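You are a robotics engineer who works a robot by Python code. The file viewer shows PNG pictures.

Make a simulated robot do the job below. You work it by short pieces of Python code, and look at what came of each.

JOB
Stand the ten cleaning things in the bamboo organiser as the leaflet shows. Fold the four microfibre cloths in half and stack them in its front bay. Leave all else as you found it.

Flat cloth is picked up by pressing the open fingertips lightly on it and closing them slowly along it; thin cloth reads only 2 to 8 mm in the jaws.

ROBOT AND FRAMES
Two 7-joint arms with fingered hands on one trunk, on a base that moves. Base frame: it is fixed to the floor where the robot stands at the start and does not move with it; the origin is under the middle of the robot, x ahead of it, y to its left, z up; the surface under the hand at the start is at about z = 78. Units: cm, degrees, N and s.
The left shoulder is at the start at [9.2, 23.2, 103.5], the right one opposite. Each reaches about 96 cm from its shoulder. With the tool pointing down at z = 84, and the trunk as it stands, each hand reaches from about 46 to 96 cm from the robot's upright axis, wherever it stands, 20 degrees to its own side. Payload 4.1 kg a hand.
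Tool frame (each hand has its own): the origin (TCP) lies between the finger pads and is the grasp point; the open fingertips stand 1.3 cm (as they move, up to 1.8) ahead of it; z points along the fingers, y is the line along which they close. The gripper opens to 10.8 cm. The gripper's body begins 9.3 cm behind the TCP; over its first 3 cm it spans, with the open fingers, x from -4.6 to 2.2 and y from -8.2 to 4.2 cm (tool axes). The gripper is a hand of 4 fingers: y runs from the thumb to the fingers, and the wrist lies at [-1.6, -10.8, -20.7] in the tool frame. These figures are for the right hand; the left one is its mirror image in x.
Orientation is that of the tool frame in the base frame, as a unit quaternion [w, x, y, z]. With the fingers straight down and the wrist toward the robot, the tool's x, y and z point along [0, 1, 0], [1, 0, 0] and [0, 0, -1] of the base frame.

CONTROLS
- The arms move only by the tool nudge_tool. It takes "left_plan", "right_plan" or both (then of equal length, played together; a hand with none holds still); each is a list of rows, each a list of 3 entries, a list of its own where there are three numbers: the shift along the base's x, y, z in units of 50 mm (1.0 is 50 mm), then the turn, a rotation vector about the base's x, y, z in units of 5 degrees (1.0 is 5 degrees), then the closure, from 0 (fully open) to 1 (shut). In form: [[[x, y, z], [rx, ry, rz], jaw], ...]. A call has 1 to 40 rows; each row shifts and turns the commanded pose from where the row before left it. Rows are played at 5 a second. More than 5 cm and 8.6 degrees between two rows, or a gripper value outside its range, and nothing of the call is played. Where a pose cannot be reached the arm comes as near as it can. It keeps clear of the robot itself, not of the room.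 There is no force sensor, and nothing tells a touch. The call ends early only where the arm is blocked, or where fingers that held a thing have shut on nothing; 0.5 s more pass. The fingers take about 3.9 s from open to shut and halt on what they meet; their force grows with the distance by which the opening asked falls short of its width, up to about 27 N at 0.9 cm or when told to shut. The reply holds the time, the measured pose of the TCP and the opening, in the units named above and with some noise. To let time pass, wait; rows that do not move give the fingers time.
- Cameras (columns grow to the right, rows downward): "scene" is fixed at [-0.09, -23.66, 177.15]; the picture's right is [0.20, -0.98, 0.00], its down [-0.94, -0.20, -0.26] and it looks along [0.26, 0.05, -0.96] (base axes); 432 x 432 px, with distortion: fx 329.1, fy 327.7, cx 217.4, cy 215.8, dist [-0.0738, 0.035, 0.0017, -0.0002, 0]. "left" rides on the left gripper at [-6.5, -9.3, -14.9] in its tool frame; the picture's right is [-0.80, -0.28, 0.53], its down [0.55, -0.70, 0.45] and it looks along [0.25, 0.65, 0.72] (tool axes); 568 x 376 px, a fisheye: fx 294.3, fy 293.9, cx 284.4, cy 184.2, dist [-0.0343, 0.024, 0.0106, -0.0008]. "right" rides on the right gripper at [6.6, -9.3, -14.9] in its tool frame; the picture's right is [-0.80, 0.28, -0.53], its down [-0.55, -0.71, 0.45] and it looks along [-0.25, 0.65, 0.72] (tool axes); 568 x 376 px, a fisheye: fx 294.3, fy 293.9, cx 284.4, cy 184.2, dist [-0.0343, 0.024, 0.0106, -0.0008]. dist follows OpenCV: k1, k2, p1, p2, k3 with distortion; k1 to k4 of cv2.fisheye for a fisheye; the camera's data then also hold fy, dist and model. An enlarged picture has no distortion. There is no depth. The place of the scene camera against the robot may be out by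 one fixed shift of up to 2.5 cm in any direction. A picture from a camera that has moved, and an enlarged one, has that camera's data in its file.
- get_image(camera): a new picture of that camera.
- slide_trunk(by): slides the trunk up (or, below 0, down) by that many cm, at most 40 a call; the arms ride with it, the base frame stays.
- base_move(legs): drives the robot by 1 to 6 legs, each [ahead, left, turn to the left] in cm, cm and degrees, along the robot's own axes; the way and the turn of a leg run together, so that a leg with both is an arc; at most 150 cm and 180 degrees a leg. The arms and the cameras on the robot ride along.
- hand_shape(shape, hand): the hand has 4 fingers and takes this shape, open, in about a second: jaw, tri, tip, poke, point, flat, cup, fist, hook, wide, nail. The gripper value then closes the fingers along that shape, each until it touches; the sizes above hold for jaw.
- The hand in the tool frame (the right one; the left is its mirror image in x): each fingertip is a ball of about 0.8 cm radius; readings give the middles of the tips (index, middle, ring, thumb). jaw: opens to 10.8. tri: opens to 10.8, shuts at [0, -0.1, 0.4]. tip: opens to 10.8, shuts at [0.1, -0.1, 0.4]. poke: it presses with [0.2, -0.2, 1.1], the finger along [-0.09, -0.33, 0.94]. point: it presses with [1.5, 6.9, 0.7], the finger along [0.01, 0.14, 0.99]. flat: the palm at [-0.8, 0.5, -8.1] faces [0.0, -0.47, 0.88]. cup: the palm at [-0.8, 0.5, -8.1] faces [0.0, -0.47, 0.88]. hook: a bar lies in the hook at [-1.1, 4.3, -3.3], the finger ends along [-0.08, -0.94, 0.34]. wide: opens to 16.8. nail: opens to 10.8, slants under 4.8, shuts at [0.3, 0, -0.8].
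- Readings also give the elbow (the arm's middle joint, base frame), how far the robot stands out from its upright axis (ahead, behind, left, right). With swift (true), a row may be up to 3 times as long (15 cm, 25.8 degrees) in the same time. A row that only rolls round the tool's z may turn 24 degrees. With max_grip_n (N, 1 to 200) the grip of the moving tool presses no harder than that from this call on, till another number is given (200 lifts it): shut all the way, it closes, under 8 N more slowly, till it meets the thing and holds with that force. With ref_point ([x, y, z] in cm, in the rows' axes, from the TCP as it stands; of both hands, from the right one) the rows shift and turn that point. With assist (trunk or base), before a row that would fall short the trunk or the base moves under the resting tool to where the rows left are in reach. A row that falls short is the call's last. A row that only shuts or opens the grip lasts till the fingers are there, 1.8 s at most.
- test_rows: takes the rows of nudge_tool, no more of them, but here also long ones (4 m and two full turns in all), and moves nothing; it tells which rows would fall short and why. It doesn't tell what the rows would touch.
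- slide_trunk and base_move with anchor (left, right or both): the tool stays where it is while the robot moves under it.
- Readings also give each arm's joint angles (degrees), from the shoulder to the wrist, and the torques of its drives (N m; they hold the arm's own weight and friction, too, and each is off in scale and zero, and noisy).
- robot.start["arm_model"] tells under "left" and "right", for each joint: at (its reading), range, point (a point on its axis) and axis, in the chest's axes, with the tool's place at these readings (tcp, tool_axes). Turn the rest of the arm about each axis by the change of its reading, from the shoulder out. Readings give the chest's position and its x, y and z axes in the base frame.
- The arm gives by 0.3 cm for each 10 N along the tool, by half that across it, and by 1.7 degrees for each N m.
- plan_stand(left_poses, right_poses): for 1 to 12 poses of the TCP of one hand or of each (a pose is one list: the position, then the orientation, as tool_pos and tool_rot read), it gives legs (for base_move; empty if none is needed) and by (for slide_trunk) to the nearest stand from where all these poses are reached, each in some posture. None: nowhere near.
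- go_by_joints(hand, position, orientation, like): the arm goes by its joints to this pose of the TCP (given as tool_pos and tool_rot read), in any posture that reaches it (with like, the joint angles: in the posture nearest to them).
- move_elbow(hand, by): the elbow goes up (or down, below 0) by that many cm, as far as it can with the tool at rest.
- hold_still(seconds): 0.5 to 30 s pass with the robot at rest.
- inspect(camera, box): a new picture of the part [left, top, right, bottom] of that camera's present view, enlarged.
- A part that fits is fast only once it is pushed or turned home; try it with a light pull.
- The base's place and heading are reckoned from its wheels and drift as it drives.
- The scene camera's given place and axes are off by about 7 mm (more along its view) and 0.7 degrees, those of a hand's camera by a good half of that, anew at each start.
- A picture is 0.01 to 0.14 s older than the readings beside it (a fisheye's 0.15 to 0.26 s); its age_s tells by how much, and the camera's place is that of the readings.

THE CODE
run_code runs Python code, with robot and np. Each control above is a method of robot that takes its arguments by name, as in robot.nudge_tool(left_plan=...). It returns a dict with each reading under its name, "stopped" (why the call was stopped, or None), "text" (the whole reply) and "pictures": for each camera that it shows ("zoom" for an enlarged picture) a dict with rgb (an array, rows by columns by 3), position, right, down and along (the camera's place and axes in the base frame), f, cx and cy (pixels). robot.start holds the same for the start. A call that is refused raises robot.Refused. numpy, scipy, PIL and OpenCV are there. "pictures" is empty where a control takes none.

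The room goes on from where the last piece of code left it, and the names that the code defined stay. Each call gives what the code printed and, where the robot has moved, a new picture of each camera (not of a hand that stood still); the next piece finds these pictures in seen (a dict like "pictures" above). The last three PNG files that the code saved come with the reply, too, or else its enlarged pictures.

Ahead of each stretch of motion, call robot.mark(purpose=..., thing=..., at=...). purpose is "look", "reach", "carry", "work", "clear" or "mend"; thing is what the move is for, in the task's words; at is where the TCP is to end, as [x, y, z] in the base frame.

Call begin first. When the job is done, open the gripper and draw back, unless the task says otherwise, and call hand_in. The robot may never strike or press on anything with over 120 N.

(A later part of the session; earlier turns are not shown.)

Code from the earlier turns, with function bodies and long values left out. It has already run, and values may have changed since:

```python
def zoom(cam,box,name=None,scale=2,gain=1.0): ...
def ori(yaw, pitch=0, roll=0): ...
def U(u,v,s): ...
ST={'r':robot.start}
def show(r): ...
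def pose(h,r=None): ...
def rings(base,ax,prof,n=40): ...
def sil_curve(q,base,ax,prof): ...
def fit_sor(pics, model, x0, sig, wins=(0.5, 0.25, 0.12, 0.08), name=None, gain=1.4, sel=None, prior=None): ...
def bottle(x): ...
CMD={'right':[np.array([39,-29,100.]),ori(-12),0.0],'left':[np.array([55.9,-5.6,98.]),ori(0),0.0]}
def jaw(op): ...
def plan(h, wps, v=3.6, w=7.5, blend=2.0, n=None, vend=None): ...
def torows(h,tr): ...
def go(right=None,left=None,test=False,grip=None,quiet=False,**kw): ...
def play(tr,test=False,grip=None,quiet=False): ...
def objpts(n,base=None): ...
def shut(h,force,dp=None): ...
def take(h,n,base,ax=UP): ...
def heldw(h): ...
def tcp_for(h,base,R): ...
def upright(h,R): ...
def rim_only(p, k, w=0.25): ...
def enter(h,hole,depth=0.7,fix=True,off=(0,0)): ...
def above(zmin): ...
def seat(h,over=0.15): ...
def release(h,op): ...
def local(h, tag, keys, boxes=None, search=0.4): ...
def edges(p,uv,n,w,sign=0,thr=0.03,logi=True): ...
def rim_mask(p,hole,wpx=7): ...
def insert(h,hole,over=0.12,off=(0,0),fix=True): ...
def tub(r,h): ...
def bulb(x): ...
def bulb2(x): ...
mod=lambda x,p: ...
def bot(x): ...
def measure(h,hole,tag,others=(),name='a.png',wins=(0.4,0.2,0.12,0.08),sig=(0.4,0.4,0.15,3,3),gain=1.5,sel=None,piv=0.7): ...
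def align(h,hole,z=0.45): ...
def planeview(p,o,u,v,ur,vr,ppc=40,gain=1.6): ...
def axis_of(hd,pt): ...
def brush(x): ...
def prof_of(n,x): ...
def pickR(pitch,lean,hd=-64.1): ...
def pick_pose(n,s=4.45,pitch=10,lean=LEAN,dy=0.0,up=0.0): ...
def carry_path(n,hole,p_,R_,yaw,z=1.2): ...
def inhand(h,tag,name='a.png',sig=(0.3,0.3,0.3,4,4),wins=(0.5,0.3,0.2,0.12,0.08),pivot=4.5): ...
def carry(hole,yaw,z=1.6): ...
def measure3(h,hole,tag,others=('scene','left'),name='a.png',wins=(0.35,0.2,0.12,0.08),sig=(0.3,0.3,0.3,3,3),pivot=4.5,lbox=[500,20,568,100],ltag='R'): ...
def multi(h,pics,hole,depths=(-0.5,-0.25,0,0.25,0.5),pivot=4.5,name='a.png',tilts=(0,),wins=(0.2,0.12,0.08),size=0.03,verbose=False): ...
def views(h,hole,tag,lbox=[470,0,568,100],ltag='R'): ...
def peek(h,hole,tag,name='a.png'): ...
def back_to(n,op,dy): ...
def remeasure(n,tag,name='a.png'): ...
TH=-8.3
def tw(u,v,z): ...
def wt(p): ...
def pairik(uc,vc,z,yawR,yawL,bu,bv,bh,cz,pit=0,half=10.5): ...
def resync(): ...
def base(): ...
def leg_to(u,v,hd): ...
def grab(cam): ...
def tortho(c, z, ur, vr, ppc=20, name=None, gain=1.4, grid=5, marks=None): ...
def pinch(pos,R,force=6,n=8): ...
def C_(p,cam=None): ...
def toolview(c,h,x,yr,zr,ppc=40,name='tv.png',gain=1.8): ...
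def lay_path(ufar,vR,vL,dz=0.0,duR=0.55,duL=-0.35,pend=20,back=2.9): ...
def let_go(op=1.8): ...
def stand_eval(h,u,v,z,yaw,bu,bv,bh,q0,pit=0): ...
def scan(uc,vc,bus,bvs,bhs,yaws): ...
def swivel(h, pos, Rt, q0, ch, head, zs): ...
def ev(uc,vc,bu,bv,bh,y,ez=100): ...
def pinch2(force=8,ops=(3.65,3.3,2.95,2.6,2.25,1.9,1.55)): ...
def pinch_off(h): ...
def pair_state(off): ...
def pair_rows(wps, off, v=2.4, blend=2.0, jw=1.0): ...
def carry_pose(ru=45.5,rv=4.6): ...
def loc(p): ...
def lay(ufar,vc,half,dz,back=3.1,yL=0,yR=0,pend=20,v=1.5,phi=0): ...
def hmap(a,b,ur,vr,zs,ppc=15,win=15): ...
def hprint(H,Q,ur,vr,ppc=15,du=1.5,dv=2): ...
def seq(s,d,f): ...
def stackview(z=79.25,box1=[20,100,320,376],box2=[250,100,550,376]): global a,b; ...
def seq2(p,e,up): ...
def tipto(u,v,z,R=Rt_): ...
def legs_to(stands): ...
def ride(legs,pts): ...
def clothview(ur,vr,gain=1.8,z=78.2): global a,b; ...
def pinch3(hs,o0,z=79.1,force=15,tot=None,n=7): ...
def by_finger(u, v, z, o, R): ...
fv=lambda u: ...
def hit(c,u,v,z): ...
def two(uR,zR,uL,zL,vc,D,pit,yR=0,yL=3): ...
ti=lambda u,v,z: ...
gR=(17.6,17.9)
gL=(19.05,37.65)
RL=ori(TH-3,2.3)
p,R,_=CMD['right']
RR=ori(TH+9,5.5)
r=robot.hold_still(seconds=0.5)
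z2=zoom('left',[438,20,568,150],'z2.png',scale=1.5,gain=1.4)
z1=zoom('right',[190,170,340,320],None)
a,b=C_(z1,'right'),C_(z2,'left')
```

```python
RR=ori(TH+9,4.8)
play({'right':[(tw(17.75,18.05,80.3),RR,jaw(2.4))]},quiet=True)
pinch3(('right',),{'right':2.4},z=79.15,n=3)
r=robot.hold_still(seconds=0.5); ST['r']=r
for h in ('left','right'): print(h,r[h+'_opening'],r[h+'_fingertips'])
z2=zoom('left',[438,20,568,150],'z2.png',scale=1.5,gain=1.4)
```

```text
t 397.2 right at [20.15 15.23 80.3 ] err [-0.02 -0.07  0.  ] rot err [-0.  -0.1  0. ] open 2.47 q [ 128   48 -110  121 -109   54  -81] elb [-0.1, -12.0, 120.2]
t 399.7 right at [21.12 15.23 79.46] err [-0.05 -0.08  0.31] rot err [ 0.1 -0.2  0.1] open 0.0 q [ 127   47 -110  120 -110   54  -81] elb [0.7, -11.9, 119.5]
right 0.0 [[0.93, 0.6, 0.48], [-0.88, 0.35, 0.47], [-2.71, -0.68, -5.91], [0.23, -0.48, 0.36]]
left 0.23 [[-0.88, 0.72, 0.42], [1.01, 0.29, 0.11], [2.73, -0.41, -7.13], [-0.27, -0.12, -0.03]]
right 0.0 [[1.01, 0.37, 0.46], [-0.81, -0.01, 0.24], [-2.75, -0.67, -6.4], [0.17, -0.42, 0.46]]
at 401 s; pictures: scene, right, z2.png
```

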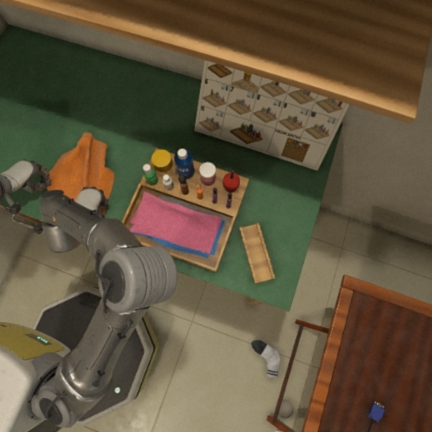

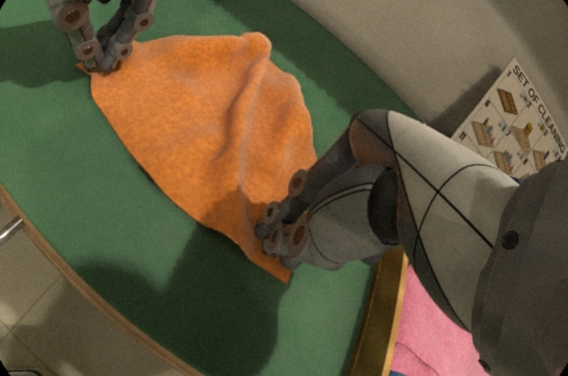

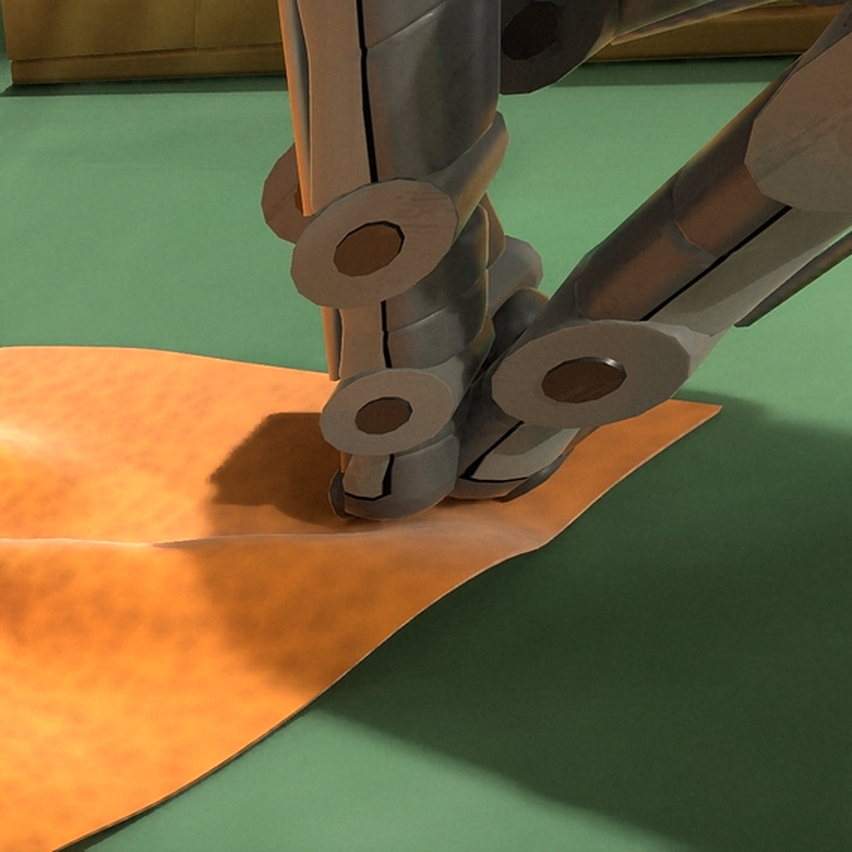

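```python
p,R,_=CMD['right']; RR=ori(TH+11,1.5); c=(18.95,18.35)
play({'right':[(p+[0,0,0.8],R,1.0),(p+[0,0,1.3],ori(TH+10,3),jaw(2)),(tw(*c,80.6),RR,jaw(4.2)),(tw(*c,80.5),RR,jaw(4.2)),(tw(*c,80.3),RR,jaw(4.2)),(tw(*c,80.0),RR,jaw(4.2))]},quiet=True)
pinch3(('right',),{'right':4.2},z=79.1,n=8,tot={'right':0.0}) if False else None
p=tw(*c,79.08)
tr=[(p+[0,0,0.35],RR,jaw(4.2)),(p,RR,jaw(4.2)),(p,RR,jaw(4.2))]+[(p,RR,jaw(o)) for o in np.linspace(4.2,1.35,9)[1:]]+[(p,RR,1.0)]*3
try: play({'right':tr},grip=13)
except RuntimeError as e: print(e); resync()
r=robot.hold_still(seconds=0.5); ST['r']=r
for h in ('left','right'): print(h,r[h+'_opening'],r[h+'_fingertips'])
z2=zoom('left',[438,20,568,150],'z2.png',scale=1.5,gain=1.4)
z1=zoom('right',[190,170,340,320],'z1.png',scale=1.5,gain=1.5)
```

```text
t 405.3 right at [21.38 15.3  80.06] err [-0.02 -0.12  0.06] rot err [ 0.2  0.1 -0.2] open 4.21 q [ 126   49 -110  117 -103   51  -90] elb [0.4, -12.7, 119.3]
t 409.8 right at [21.47 15.28 79.29] err [ 0.07 -0.14  0.21] rot err [ 0.4 -0.2 -0.3] open 0.97 q [ 126   48 -110  117 -105   51  -88] elb [0.8, -12.6, 118.9]
left 0.14 [[-0.88, 0.72, 0.42], [0.99, 0.2, 0.2], [2.73, -0.41, -7.13], [-0.19, -0.11, 0.02]]
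right 0.86 [[0.93, 1.18, 0.42], [-1.05, 1.1, 0.33], [-2.79, -0.58, -7.1], [0.24, -0.3, 0.01]]
at 410 s; pictures: scene, right, z2.png, z1.png
```

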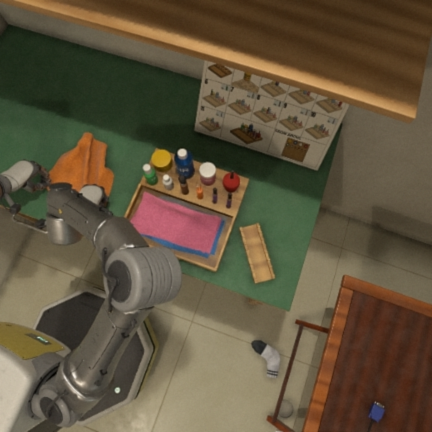

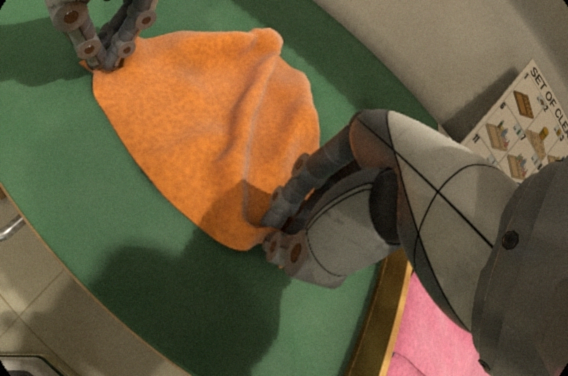

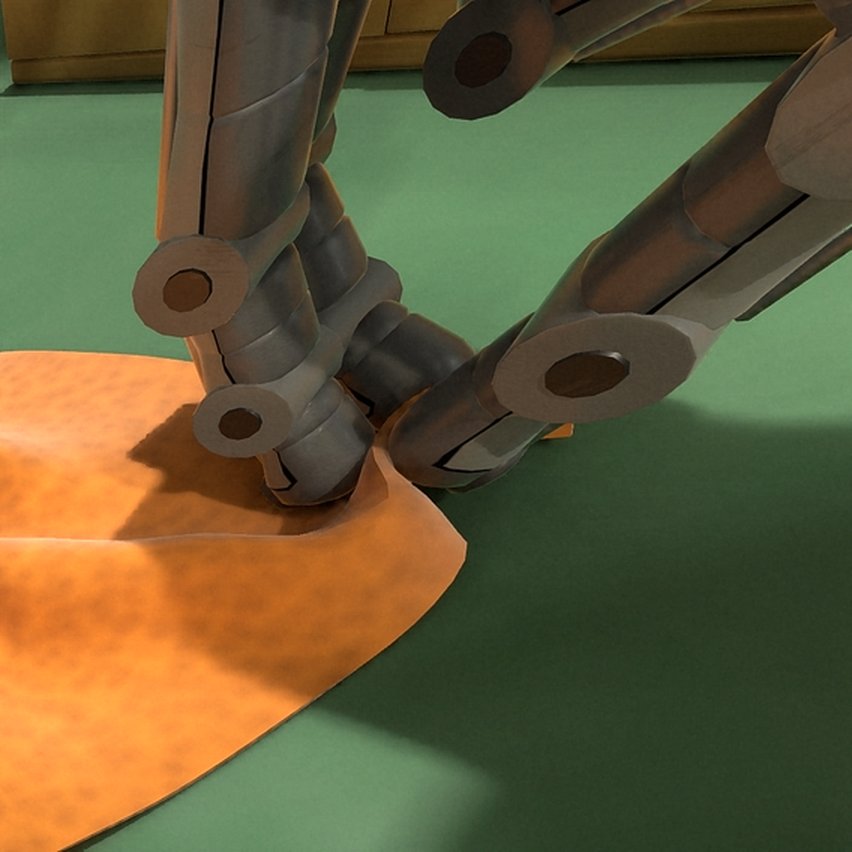

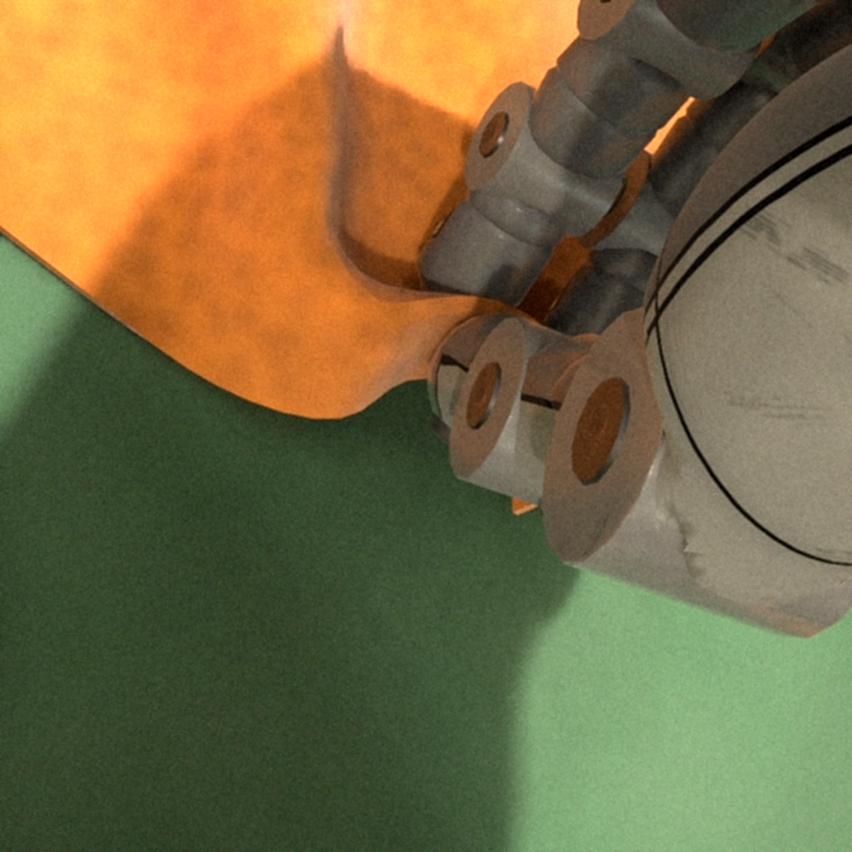

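```python
off={h:pinch_off(h) for h in ('right','left')}; s0=pair_state(off); print(s0)
robot.mark(purpose='carry',thing='orange microfibre cloth',at=[float(x) for x in np.round(tw(19,17.5,85),1)])
tr=pair_rows([[s0[0],s0[1],85,s0[3],s0[4]+0.6,2,6,0]],off,v=1.0)
play(tr,grip=15)
r=robot.hold_still(seconds=0.5); ST['r']=r
for h in ('left','right'): print(h,r[h+'_opening'],r[h+'_fingertips'])
```

```text
[19.79 28.01 79.1  -2.57  9.59  1.9  13.57 -0.43  0.02]
STOPPED stopped in row 7 (left hand): the held thing left the tool; the commanded pose is now the measured one time: 411.9
left_tool_pos: [25.33, 34.7, 83.9]
left_tool_rot: [0.015, 0.771, 0.637, 0.013]
left_opening: 0.0
left_shape: tri
left_fingertips: [[-0.94, 0.73, 0.5], [0.95, 0.18, 0.35], [2.68, -0.33, -7.17], [-0.16, -0.36, 0.12]]
left_joint angles: [96.5, 72.5, -73.5, 121.8, -106.3, 76.4, -107.5]
left_joint torques: [19.2, 4.56, 8.65, -3.58, 0.15, -0.14, -0.01]
left_elbow: [9.7, 71.3, 107.0]
right_to
t 411.9 right at [21.25 14.92 83.86] err [-0.04  0.03 -1.13] rot err [0.3 0.1 1.8] open 0.61 q [ 130   50 -110  116  -98   55  -90] elb [-1.4, -12.6, 121.3]
t 411.9 left at [25.33 34.7  83.9 ] err [-0.05 -0.2  -1.09] rot err [ 0.  -0.3  0. ] open 0.0 q [  96   72  -74  122 -106   76 -108] elb [9.7, 71.3, 107.0]
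Traceback (most recent call last):
  File "code174", line 4, in <module>
    play(tr,grip=15)
    ~~~~^^^^^^^^^^^^
  File "code24", line 13, in play
    if r['stopped']: raise RuntimeError('stopped')
                     ^^^^^^^^^^^^^^^^^^^^^^^^^^^^^
RuntimeError: stopped
at 412 s; pictures: scene, right, left
```

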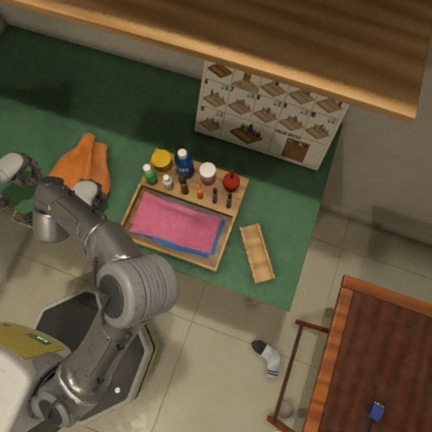

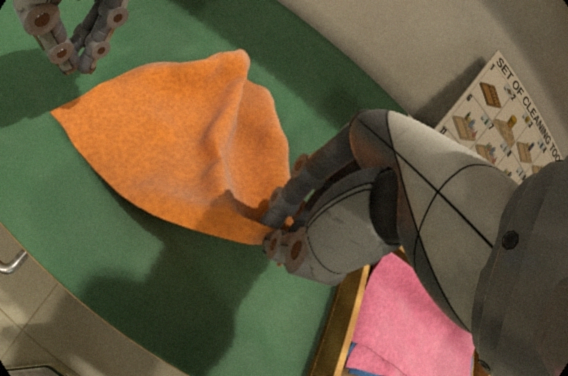

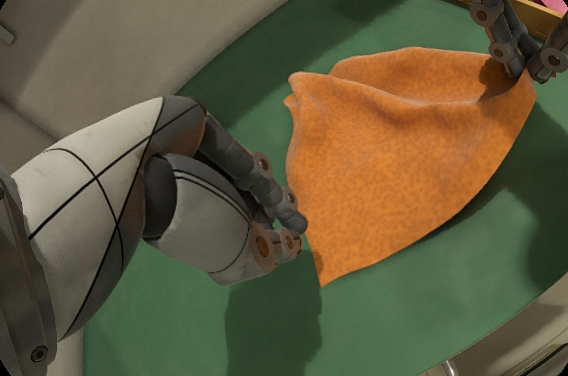

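```python
resync()
import inspect as _i
print(CMD)
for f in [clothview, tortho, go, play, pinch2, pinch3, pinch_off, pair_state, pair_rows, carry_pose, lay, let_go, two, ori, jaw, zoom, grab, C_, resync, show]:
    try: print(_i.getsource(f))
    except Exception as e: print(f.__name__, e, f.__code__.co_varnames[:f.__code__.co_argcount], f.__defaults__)
```

```text
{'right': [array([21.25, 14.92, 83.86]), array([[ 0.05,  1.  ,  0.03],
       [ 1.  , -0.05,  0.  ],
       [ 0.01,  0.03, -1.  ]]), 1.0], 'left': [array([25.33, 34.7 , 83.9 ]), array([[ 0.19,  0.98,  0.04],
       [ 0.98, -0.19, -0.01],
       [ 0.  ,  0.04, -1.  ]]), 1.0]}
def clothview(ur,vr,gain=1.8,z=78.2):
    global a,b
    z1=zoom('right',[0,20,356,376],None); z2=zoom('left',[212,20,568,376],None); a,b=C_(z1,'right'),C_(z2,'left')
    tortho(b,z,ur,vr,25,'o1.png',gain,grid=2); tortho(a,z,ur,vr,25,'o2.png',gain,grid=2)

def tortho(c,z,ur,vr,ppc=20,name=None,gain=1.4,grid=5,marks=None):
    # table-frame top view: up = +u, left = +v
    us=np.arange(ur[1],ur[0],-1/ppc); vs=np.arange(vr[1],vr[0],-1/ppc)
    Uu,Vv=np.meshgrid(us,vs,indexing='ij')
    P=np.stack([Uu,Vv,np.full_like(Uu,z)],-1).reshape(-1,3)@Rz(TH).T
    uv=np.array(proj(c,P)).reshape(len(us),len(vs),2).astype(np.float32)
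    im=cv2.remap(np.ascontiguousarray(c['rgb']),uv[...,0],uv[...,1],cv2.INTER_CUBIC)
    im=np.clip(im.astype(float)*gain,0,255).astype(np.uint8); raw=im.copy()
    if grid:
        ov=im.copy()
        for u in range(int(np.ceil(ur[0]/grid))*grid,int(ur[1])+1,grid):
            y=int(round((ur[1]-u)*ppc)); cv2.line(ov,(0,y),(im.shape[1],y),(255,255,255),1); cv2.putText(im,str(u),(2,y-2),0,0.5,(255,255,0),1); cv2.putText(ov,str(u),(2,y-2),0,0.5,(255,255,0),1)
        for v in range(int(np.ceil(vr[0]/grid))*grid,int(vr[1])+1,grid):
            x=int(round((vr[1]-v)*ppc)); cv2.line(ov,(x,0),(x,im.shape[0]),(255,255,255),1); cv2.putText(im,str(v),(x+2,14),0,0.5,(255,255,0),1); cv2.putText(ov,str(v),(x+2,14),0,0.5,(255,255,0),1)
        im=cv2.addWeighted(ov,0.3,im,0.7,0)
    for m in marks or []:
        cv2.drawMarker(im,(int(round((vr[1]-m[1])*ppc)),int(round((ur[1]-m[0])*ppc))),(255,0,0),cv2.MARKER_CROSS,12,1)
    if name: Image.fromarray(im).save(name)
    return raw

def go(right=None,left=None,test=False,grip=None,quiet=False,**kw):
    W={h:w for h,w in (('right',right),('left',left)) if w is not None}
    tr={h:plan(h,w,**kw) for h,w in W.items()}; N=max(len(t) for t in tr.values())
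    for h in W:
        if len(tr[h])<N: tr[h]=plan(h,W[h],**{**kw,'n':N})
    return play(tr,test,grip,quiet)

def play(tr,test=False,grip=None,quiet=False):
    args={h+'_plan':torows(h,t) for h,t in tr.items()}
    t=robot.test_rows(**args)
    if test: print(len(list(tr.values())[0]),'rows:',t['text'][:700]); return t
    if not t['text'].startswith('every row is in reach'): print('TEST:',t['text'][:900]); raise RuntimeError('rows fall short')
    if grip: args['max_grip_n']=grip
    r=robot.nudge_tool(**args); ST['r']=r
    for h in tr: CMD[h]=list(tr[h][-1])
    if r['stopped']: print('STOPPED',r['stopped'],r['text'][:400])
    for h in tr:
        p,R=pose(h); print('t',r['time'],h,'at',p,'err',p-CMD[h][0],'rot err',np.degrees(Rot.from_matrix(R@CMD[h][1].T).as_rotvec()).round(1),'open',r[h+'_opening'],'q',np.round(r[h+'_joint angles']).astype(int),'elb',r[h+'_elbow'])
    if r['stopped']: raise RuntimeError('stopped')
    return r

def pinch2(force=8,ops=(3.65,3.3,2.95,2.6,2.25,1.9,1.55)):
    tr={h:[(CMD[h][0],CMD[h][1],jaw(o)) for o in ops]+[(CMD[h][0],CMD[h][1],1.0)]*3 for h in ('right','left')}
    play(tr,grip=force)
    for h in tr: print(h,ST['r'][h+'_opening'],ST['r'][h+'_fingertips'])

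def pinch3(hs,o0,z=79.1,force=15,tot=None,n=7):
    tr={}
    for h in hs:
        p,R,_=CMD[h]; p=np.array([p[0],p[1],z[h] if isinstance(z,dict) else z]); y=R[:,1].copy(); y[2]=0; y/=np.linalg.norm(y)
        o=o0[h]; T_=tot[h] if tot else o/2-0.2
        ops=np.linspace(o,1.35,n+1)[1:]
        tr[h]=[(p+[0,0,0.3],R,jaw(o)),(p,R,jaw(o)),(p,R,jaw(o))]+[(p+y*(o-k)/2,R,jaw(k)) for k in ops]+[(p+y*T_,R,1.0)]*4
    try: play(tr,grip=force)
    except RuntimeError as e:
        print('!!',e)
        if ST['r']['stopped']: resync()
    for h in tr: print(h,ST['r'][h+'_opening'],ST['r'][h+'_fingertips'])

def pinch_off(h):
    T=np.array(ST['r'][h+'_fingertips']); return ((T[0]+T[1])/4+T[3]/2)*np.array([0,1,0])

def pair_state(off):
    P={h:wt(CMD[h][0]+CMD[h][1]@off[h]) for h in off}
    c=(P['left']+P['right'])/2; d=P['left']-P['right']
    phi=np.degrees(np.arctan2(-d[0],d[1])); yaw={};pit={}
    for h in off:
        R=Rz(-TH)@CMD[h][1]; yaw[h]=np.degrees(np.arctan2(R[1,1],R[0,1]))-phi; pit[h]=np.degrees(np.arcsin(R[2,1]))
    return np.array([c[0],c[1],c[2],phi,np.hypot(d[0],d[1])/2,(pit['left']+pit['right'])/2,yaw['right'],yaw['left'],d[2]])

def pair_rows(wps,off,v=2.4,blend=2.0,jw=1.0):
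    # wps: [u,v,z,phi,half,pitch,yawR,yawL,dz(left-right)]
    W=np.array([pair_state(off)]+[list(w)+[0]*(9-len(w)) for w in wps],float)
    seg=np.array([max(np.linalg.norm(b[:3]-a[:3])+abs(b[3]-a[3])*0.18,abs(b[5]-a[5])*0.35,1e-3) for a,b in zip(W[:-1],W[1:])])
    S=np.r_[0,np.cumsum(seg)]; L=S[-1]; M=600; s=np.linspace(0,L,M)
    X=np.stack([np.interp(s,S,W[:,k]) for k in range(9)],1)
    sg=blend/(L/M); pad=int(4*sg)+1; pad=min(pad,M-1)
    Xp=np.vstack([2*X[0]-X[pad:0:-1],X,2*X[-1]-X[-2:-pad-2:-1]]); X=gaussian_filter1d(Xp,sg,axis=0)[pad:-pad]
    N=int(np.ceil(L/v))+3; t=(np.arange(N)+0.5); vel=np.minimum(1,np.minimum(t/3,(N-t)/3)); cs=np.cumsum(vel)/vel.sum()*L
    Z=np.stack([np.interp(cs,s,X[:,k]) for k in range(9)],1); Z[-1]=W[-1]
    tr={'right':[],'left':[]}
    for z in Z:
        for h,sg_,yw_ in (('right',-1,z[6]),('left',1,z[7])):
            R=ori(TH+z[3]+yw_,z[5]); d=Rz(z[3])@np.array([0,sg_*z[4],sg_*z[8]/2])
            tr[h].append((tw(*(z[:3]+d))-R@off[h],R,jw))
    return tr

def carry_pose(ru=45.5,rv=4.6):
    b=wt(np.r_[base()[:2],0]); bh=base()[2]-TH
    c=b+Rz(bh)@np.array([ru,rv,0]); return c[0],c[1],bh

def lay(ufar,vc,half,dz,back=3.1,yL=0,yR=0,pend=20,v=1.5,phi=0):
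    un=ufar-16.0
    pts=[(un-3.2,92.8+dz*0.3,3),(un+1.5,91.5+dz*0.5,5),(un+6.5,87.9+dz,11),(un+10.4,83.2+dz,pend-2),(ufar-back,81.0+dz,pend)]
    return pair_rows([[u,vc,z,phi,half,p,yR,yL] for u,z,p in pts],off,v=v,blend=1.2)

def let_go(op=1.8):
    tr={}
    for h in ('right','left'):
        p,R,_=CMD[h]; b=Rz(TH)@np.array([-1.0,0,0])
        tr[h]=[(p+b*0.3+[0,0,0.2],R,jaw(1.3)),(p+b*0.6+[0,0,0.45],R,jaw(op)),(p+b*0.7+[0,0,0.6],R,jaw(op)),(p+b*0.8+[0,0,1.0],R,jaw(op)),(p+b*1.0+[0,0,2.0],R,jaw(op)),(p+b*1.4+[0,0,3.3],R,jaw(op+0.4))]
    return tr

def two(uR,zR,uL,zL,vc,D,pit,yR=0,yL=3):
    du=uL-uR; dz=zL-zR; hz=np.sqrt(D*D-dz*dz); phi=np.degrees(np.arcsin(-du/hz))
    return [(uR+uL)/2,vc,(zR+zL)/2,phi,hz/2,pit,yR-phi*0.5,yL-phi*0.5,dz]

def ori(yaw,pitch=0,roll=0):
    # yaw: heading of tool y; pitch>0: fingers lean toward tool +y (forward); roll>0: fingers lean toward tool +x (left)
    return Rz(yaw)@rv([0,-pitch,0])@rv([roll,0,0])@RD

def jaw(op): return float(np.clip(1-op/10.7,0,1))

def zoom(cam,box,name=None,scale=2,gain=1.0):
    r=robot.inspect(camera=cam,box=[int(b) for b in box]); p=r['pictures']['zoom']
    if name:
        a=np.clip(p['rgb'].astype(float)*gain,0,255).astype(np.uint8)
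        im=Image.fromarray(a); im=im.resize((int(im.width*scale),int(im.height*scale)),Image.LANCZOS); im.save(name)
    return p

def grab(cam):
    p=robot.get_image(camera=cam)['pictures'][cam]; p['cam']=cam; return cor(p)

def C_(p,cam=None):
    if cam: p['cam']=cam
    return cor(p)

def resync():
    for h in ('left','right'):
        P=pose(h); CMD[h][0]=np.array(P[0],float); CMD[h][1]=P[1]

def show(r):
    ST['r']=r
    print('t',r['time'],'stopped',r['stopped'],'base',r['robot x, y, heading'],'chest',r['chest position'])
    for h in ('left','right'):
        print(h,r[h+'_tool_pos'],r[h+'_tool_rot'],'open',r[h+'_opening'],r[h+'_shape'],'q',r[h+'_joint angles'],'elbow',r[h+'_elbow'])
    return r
at 412 s; pictures: none, as the robot has not moved
```

```python
show(robot.hold_still(seconds=0.5))
for h in ('left','right'): print(h, wt(pose(h)[0]), ST['r'][h+'_fingertips'])
clothview((10,46),(10,46),gain=1.6)
s=zoom('scene',[0,60,216,276],'s.png',scale=2,gain=1.2)
```

```text
t 412.9 stopped None base [-31.15, 26.42, -8.8] chest [-30.55, 26.47, 92.42]
left [25.37, 34.71, 83.85] [0.015, 0.771, 0.637, 0.013] open 0.0 tri q [96.4, 72.5, -73.5, 121.7, -106.3, 76.4, -107.5] elbow [9.7, 71.3, 107.0]
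right [21.27, 14.94, 83.86] [0.01, 0.725, 0.688, 0.013] open 0.61 tri q [130.2, 50.0, -109.6, 115.6, -97.6, 55.3, -89.6] elbow [-1.4, -12.6, 121.3]
left [20.09 38.01 83.85] [[-0.97, 0.55, 0.47], [0.95, 0.3, 0.26], [2.71, -0.51, -6.57], [-0.16, -0.36, 0.12]]
right [18.89 17.85 83.86] [[0.89, 1.02, 0.37], [-1.12, 0.84, 0.29], [-2.79, -0.58, -7.1], [0.18, -0.21, 0.07]]
at 413 s; pictures: scene, o1.png, o2.png, s.png
```

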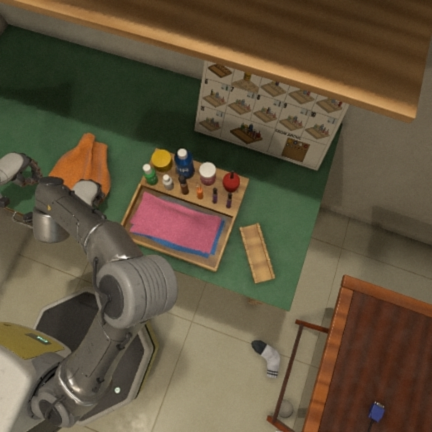

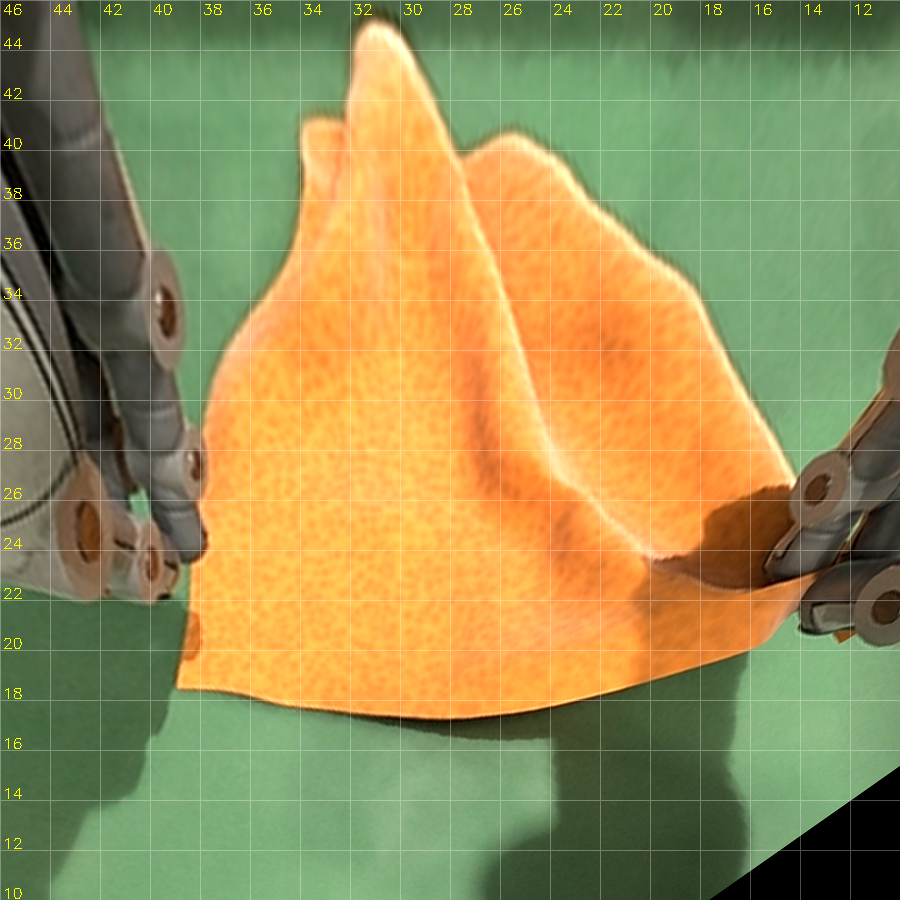

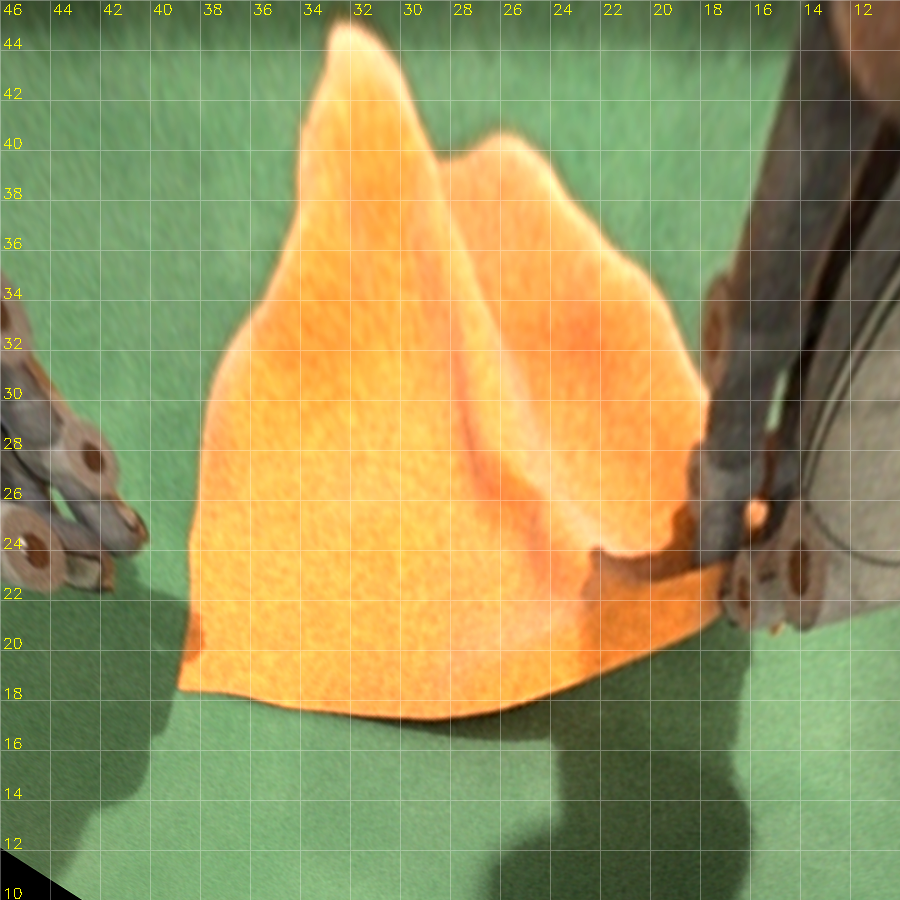

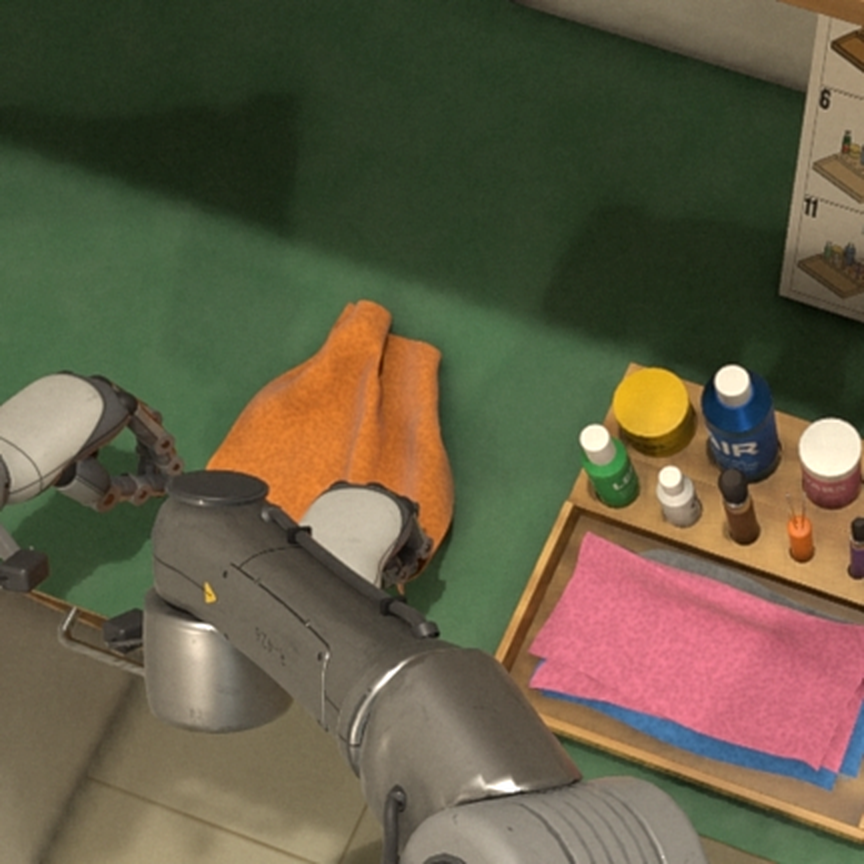

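```python
Rl=ori(TH-5,1.5)
pl=tw(20.45,36.6,79.08)
robot.mark(purpose='mend',thing='orange microfibre cloth',at=list(map(float,pl)))
go(left=[(tw(20.3,37.2,82.5),Rl,jaw(4.2)),(tw(20.45,36.6,80.6),Rl,jaw(4.2))],v=0.8)
print(ST['r']['left_fingertips'])
clothview((12,30),(28,44),gain=1.5)
```

```text
t 416.0 left at [25.55 33.19 80.58] err [ 0.03 -0.07 -0.02] rot err [-0.2 -0.  -0.1] open 4.16 q [  93   70  -75  122 -110   74 -107] elb [11.2, 70.3, 105.3]
[[-0.88, 2.89, 0.42], [0.88, 2.91, 0.46], [2.75, -0.8, -6.09], [0.22, -2.88, 0.31]]
at 416 s; pictures: scene, left, o1.png, o2.png
```

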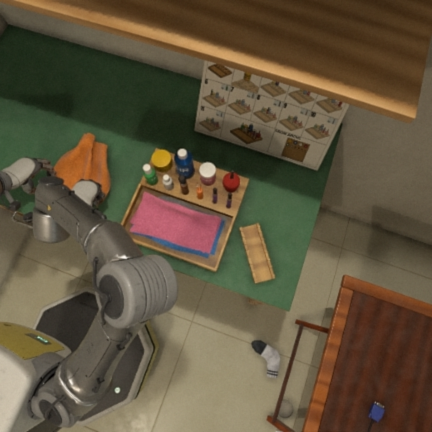

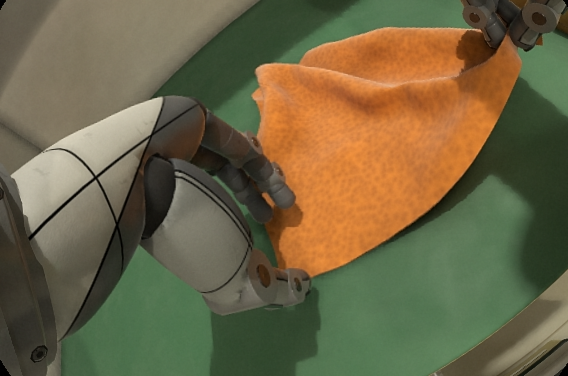

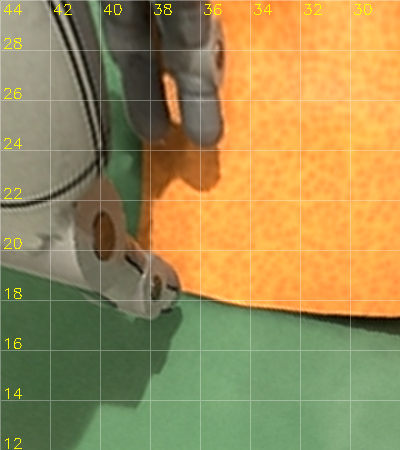

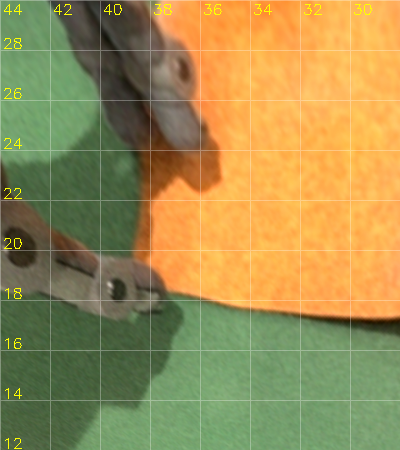

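```python
pl=tw(20.45,36.55,79.08)
robot.mark(purpose='mend',thing='orange microfibre cloth',at=list(map(float,pl)))
rows=[(pl+[0,0,0.7],Rl,jaw(4.2)),(pl+[0,0,0.2],Rl,jaw(4.2)),(pl,Rl,jaw(4.2)),(pl,Rl,jaw(4.2))]+[(pl,Rl,jaw(o)) for o in np.linspace(4.2,1.35,9)[1:]]+[(pl,Rl,1.0)]*4
try: play({'left':rows},grip=13)
except RuntimeError as e: print(e); resync()
print(ST['r']['left_fingertips'])
show(robot.hold_still(seconds=0.5))
z1=zoom('left',[200,170,380,330],'zl.png',scale=2,gain=1.3)
z2=zoom('right',[0,0,284,188],'zr.png',scale=2,gain=1.3)
```

```text
t 421.2 left at [25.59 33.24 79.23] err [0.08 0.02 0.15] rot err [-0.4 -0.3 -0. ] open 1.06 q [  92   69  -75  122 -112   74 -106] elb [11.4, 70.3, 104.7]
[[-0.92, 1.22, 0.41], [0.98, 1.08, 0.25], [2.68, -0.53, -7.03], [-0.16, -0.35, 0.12]]
t 421.7 stopped None base [-31.15, 26.43, -8.8] chest [-30.57, 26.47, 92.43]
left [25.61, 33.25, 79.27] [0.015, 0.784, 0.62, 0.008] open 0.79 tri q [92.1, 69.3, -75.1, 122.3, -111.9, 73.5, -105.6] elbow [11.4, 70.3, 104.7]
right [21.26, 14.95, 83.85] [0.01, 0.725, 0.688, 0.013] open 0.61 tri q [130.2, 49.9, -109.6, 115.6, -97.6, 55.3, -89.6] elbow [-1.4, -12.6, 121.3]
at 422 s; pictures: scene, left, zl.png, zr.png
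```

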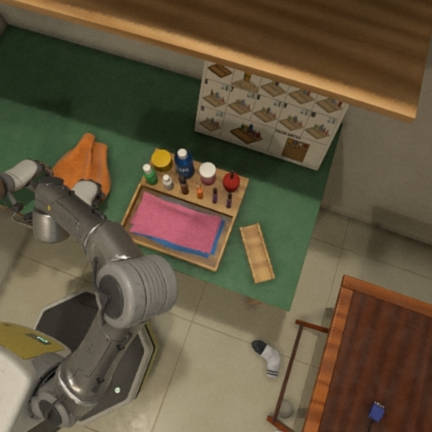

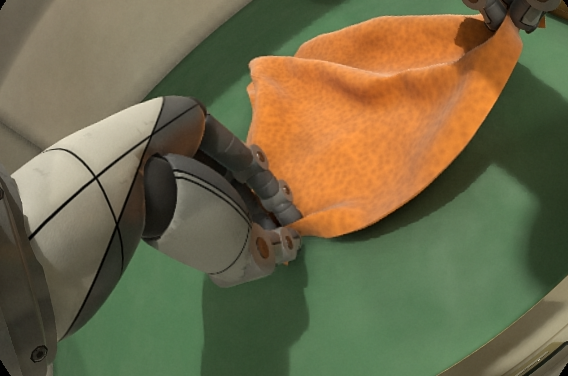

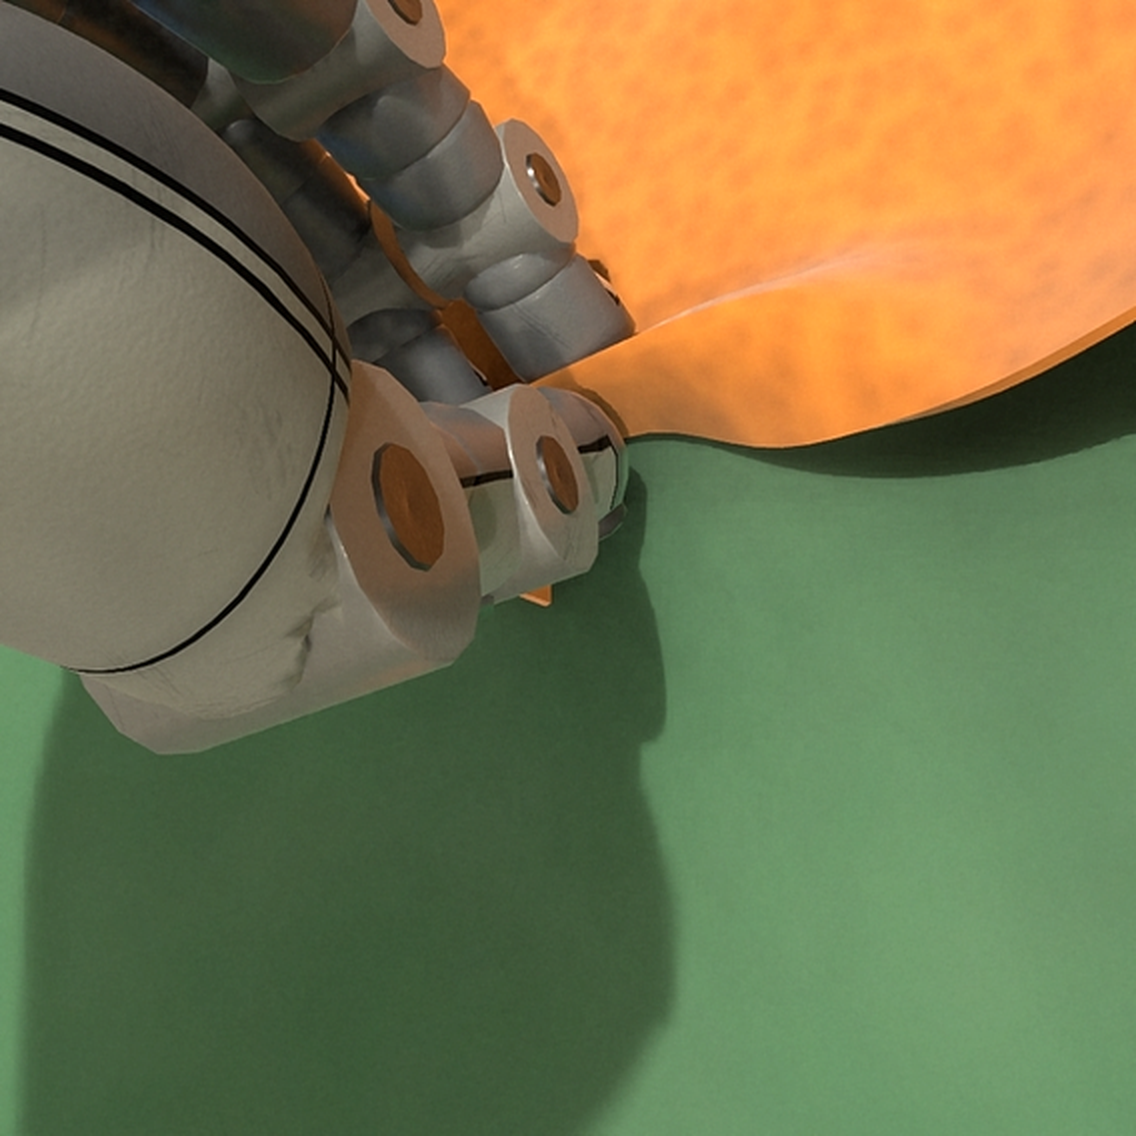

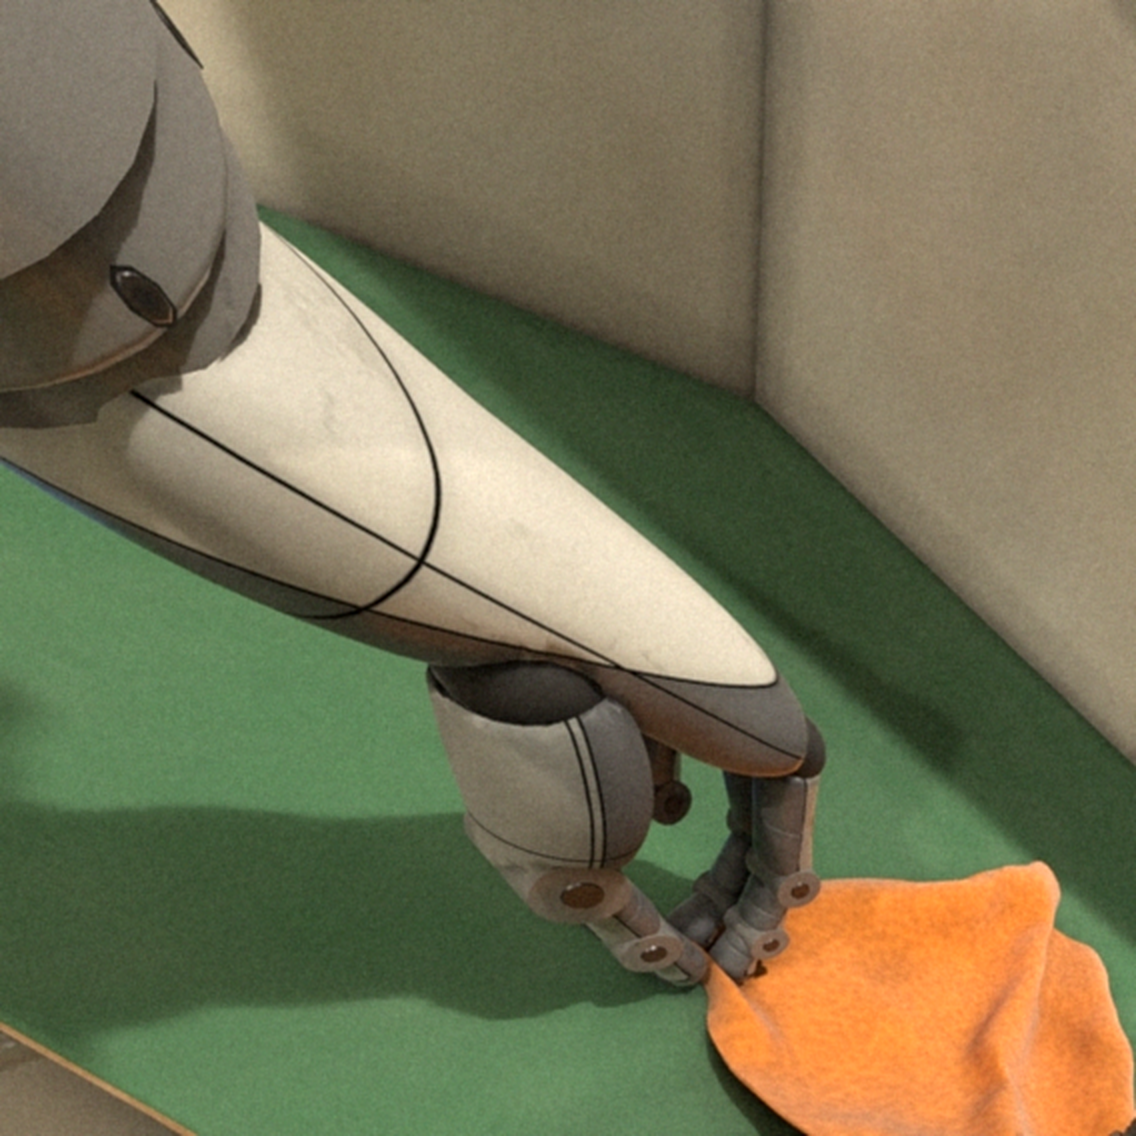

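```python
off={h:pinch_off(h) for h in ('right','left')}
print(off, pair_state(off), carry_pose())
s0=pair_state(off)
wps=[[s0[0]+0.3,s0[1],85.5,s0[3]*0.6,9.7,1.5,s0[6]*0.7,s0[7]*0.7,-1.0],[21.5,27.0,93,0,10.0,2,2,1,0],[22,26.6,106,0,10.2,3,0,3,0]]
tr=pair_rows(wps,off,v=1.8)
robot.mark(purpose='carry',thing='orange microfibre cloth',at=list(map(float,tr['right'][-1][0])))
play(tr,test=True)
```

```text
{'right': array([0.  , 0.36, 0.  ]), 'left': array([-0.  ,  0.45,  0.  ])} [20.07 27.19 81.48 -5.11  9.36  1.68 10.32  0.11 -4.78] (np.float64(10.899346840758191), np.float64(25.859238424831723), np.float64(-0.5))
18 rows: every row is in reach
left fingertips at the last pose, as now bent (base frame): [[27.8, 32.2, 105.6], [27.9, 34.1, 105.7], [26.1, 36.0, 112.9], [26.4, 33.1, 105.8]]
right fingertips at the last pose, as now bent (base frame): [[25.0, 13.8, 105.6], [24.6, 11.9, 105.7], [22.5, 10.6, 113.0], [23.5, 13.3, 105.8]]
at 422 s; pictures: scene
```

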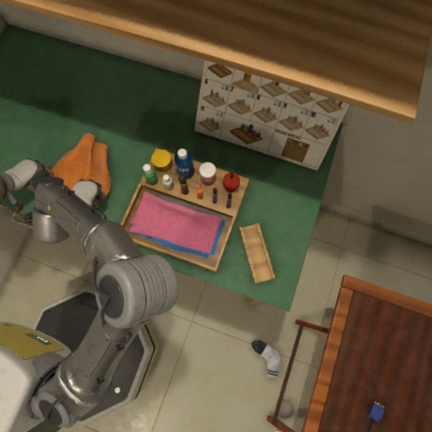

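```python
try: play(tr,grip=15)
except RuntimeError as e: print(e); resync()
show(robot.hold_still(seconds=0.5))
```

```text
t 425.8 right at [ 23.83  13.11 105.97] err [ 0.05  0.01 -0.01] rot err [ 0.  -0.3  0. ] open 0.61 q [ 141   56 -103   93  -75   72 -118] elb [-7.9, -13.9, 125.69]
t 425.8 left at [ 26.67  33.24 105.93] err [ 0.04 -0.04 -0.05] rot err [-0.  -0.2 -0.1] open 0.52 q [ 115   68  -67   98  -91   94 -120] elb [8.1, 66.8, 115.6]
t 426.7 stopped None base [-31.15, 26.42, -8.8] chest [-30.57, 26.45, 92.52]
left [26.67, 33.26, 105.92] [0.021, 0.739, 0.673, 0.019] open 0.52 tri q [115.3, 67.9, -67.4, 98.2, -90.9, 93.8, -120.5] elbow [8.1, 66.8, 115.6]
right [23.83, 13.1, 105.96] [0.021, 0.756, 0.654, 0.019] open 0.61 tri q [140.9, 56.1, -103.0, 93.0, -74.7, 71.9, -118.0] elbow [-7.9, -13.9, 125.69]
at 427 s; pictures: scene, right, left
```

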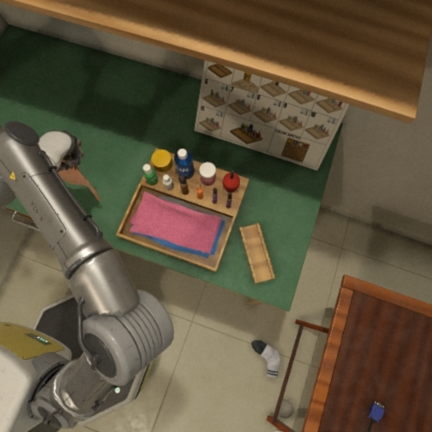

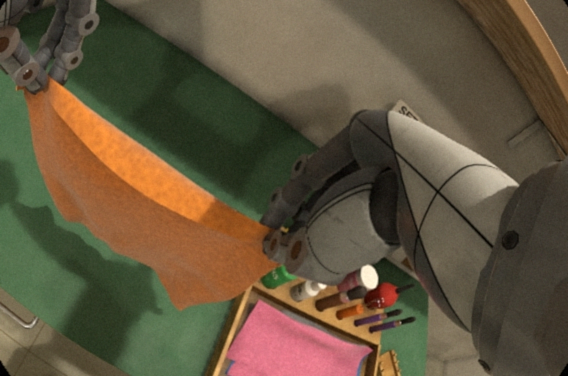

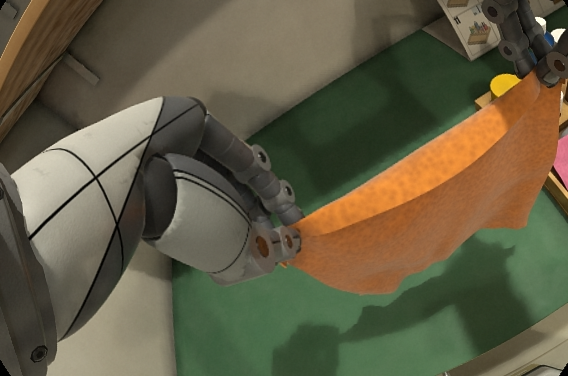

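```python
z1=zoom('right',[0,40,320,360],'zr.png',scale=1.6,gain=1.4)
z2=zoom('left',[248,30,568,350],'zl.png',scale=1.6,gain=1.4)
a,b=C_(z1,'right'),C_(z2,'left')
print(z1['rgb'].shape)
```

```text
(568, 568, 3)
at 429 s; pictures: zr.png, zl.png
```

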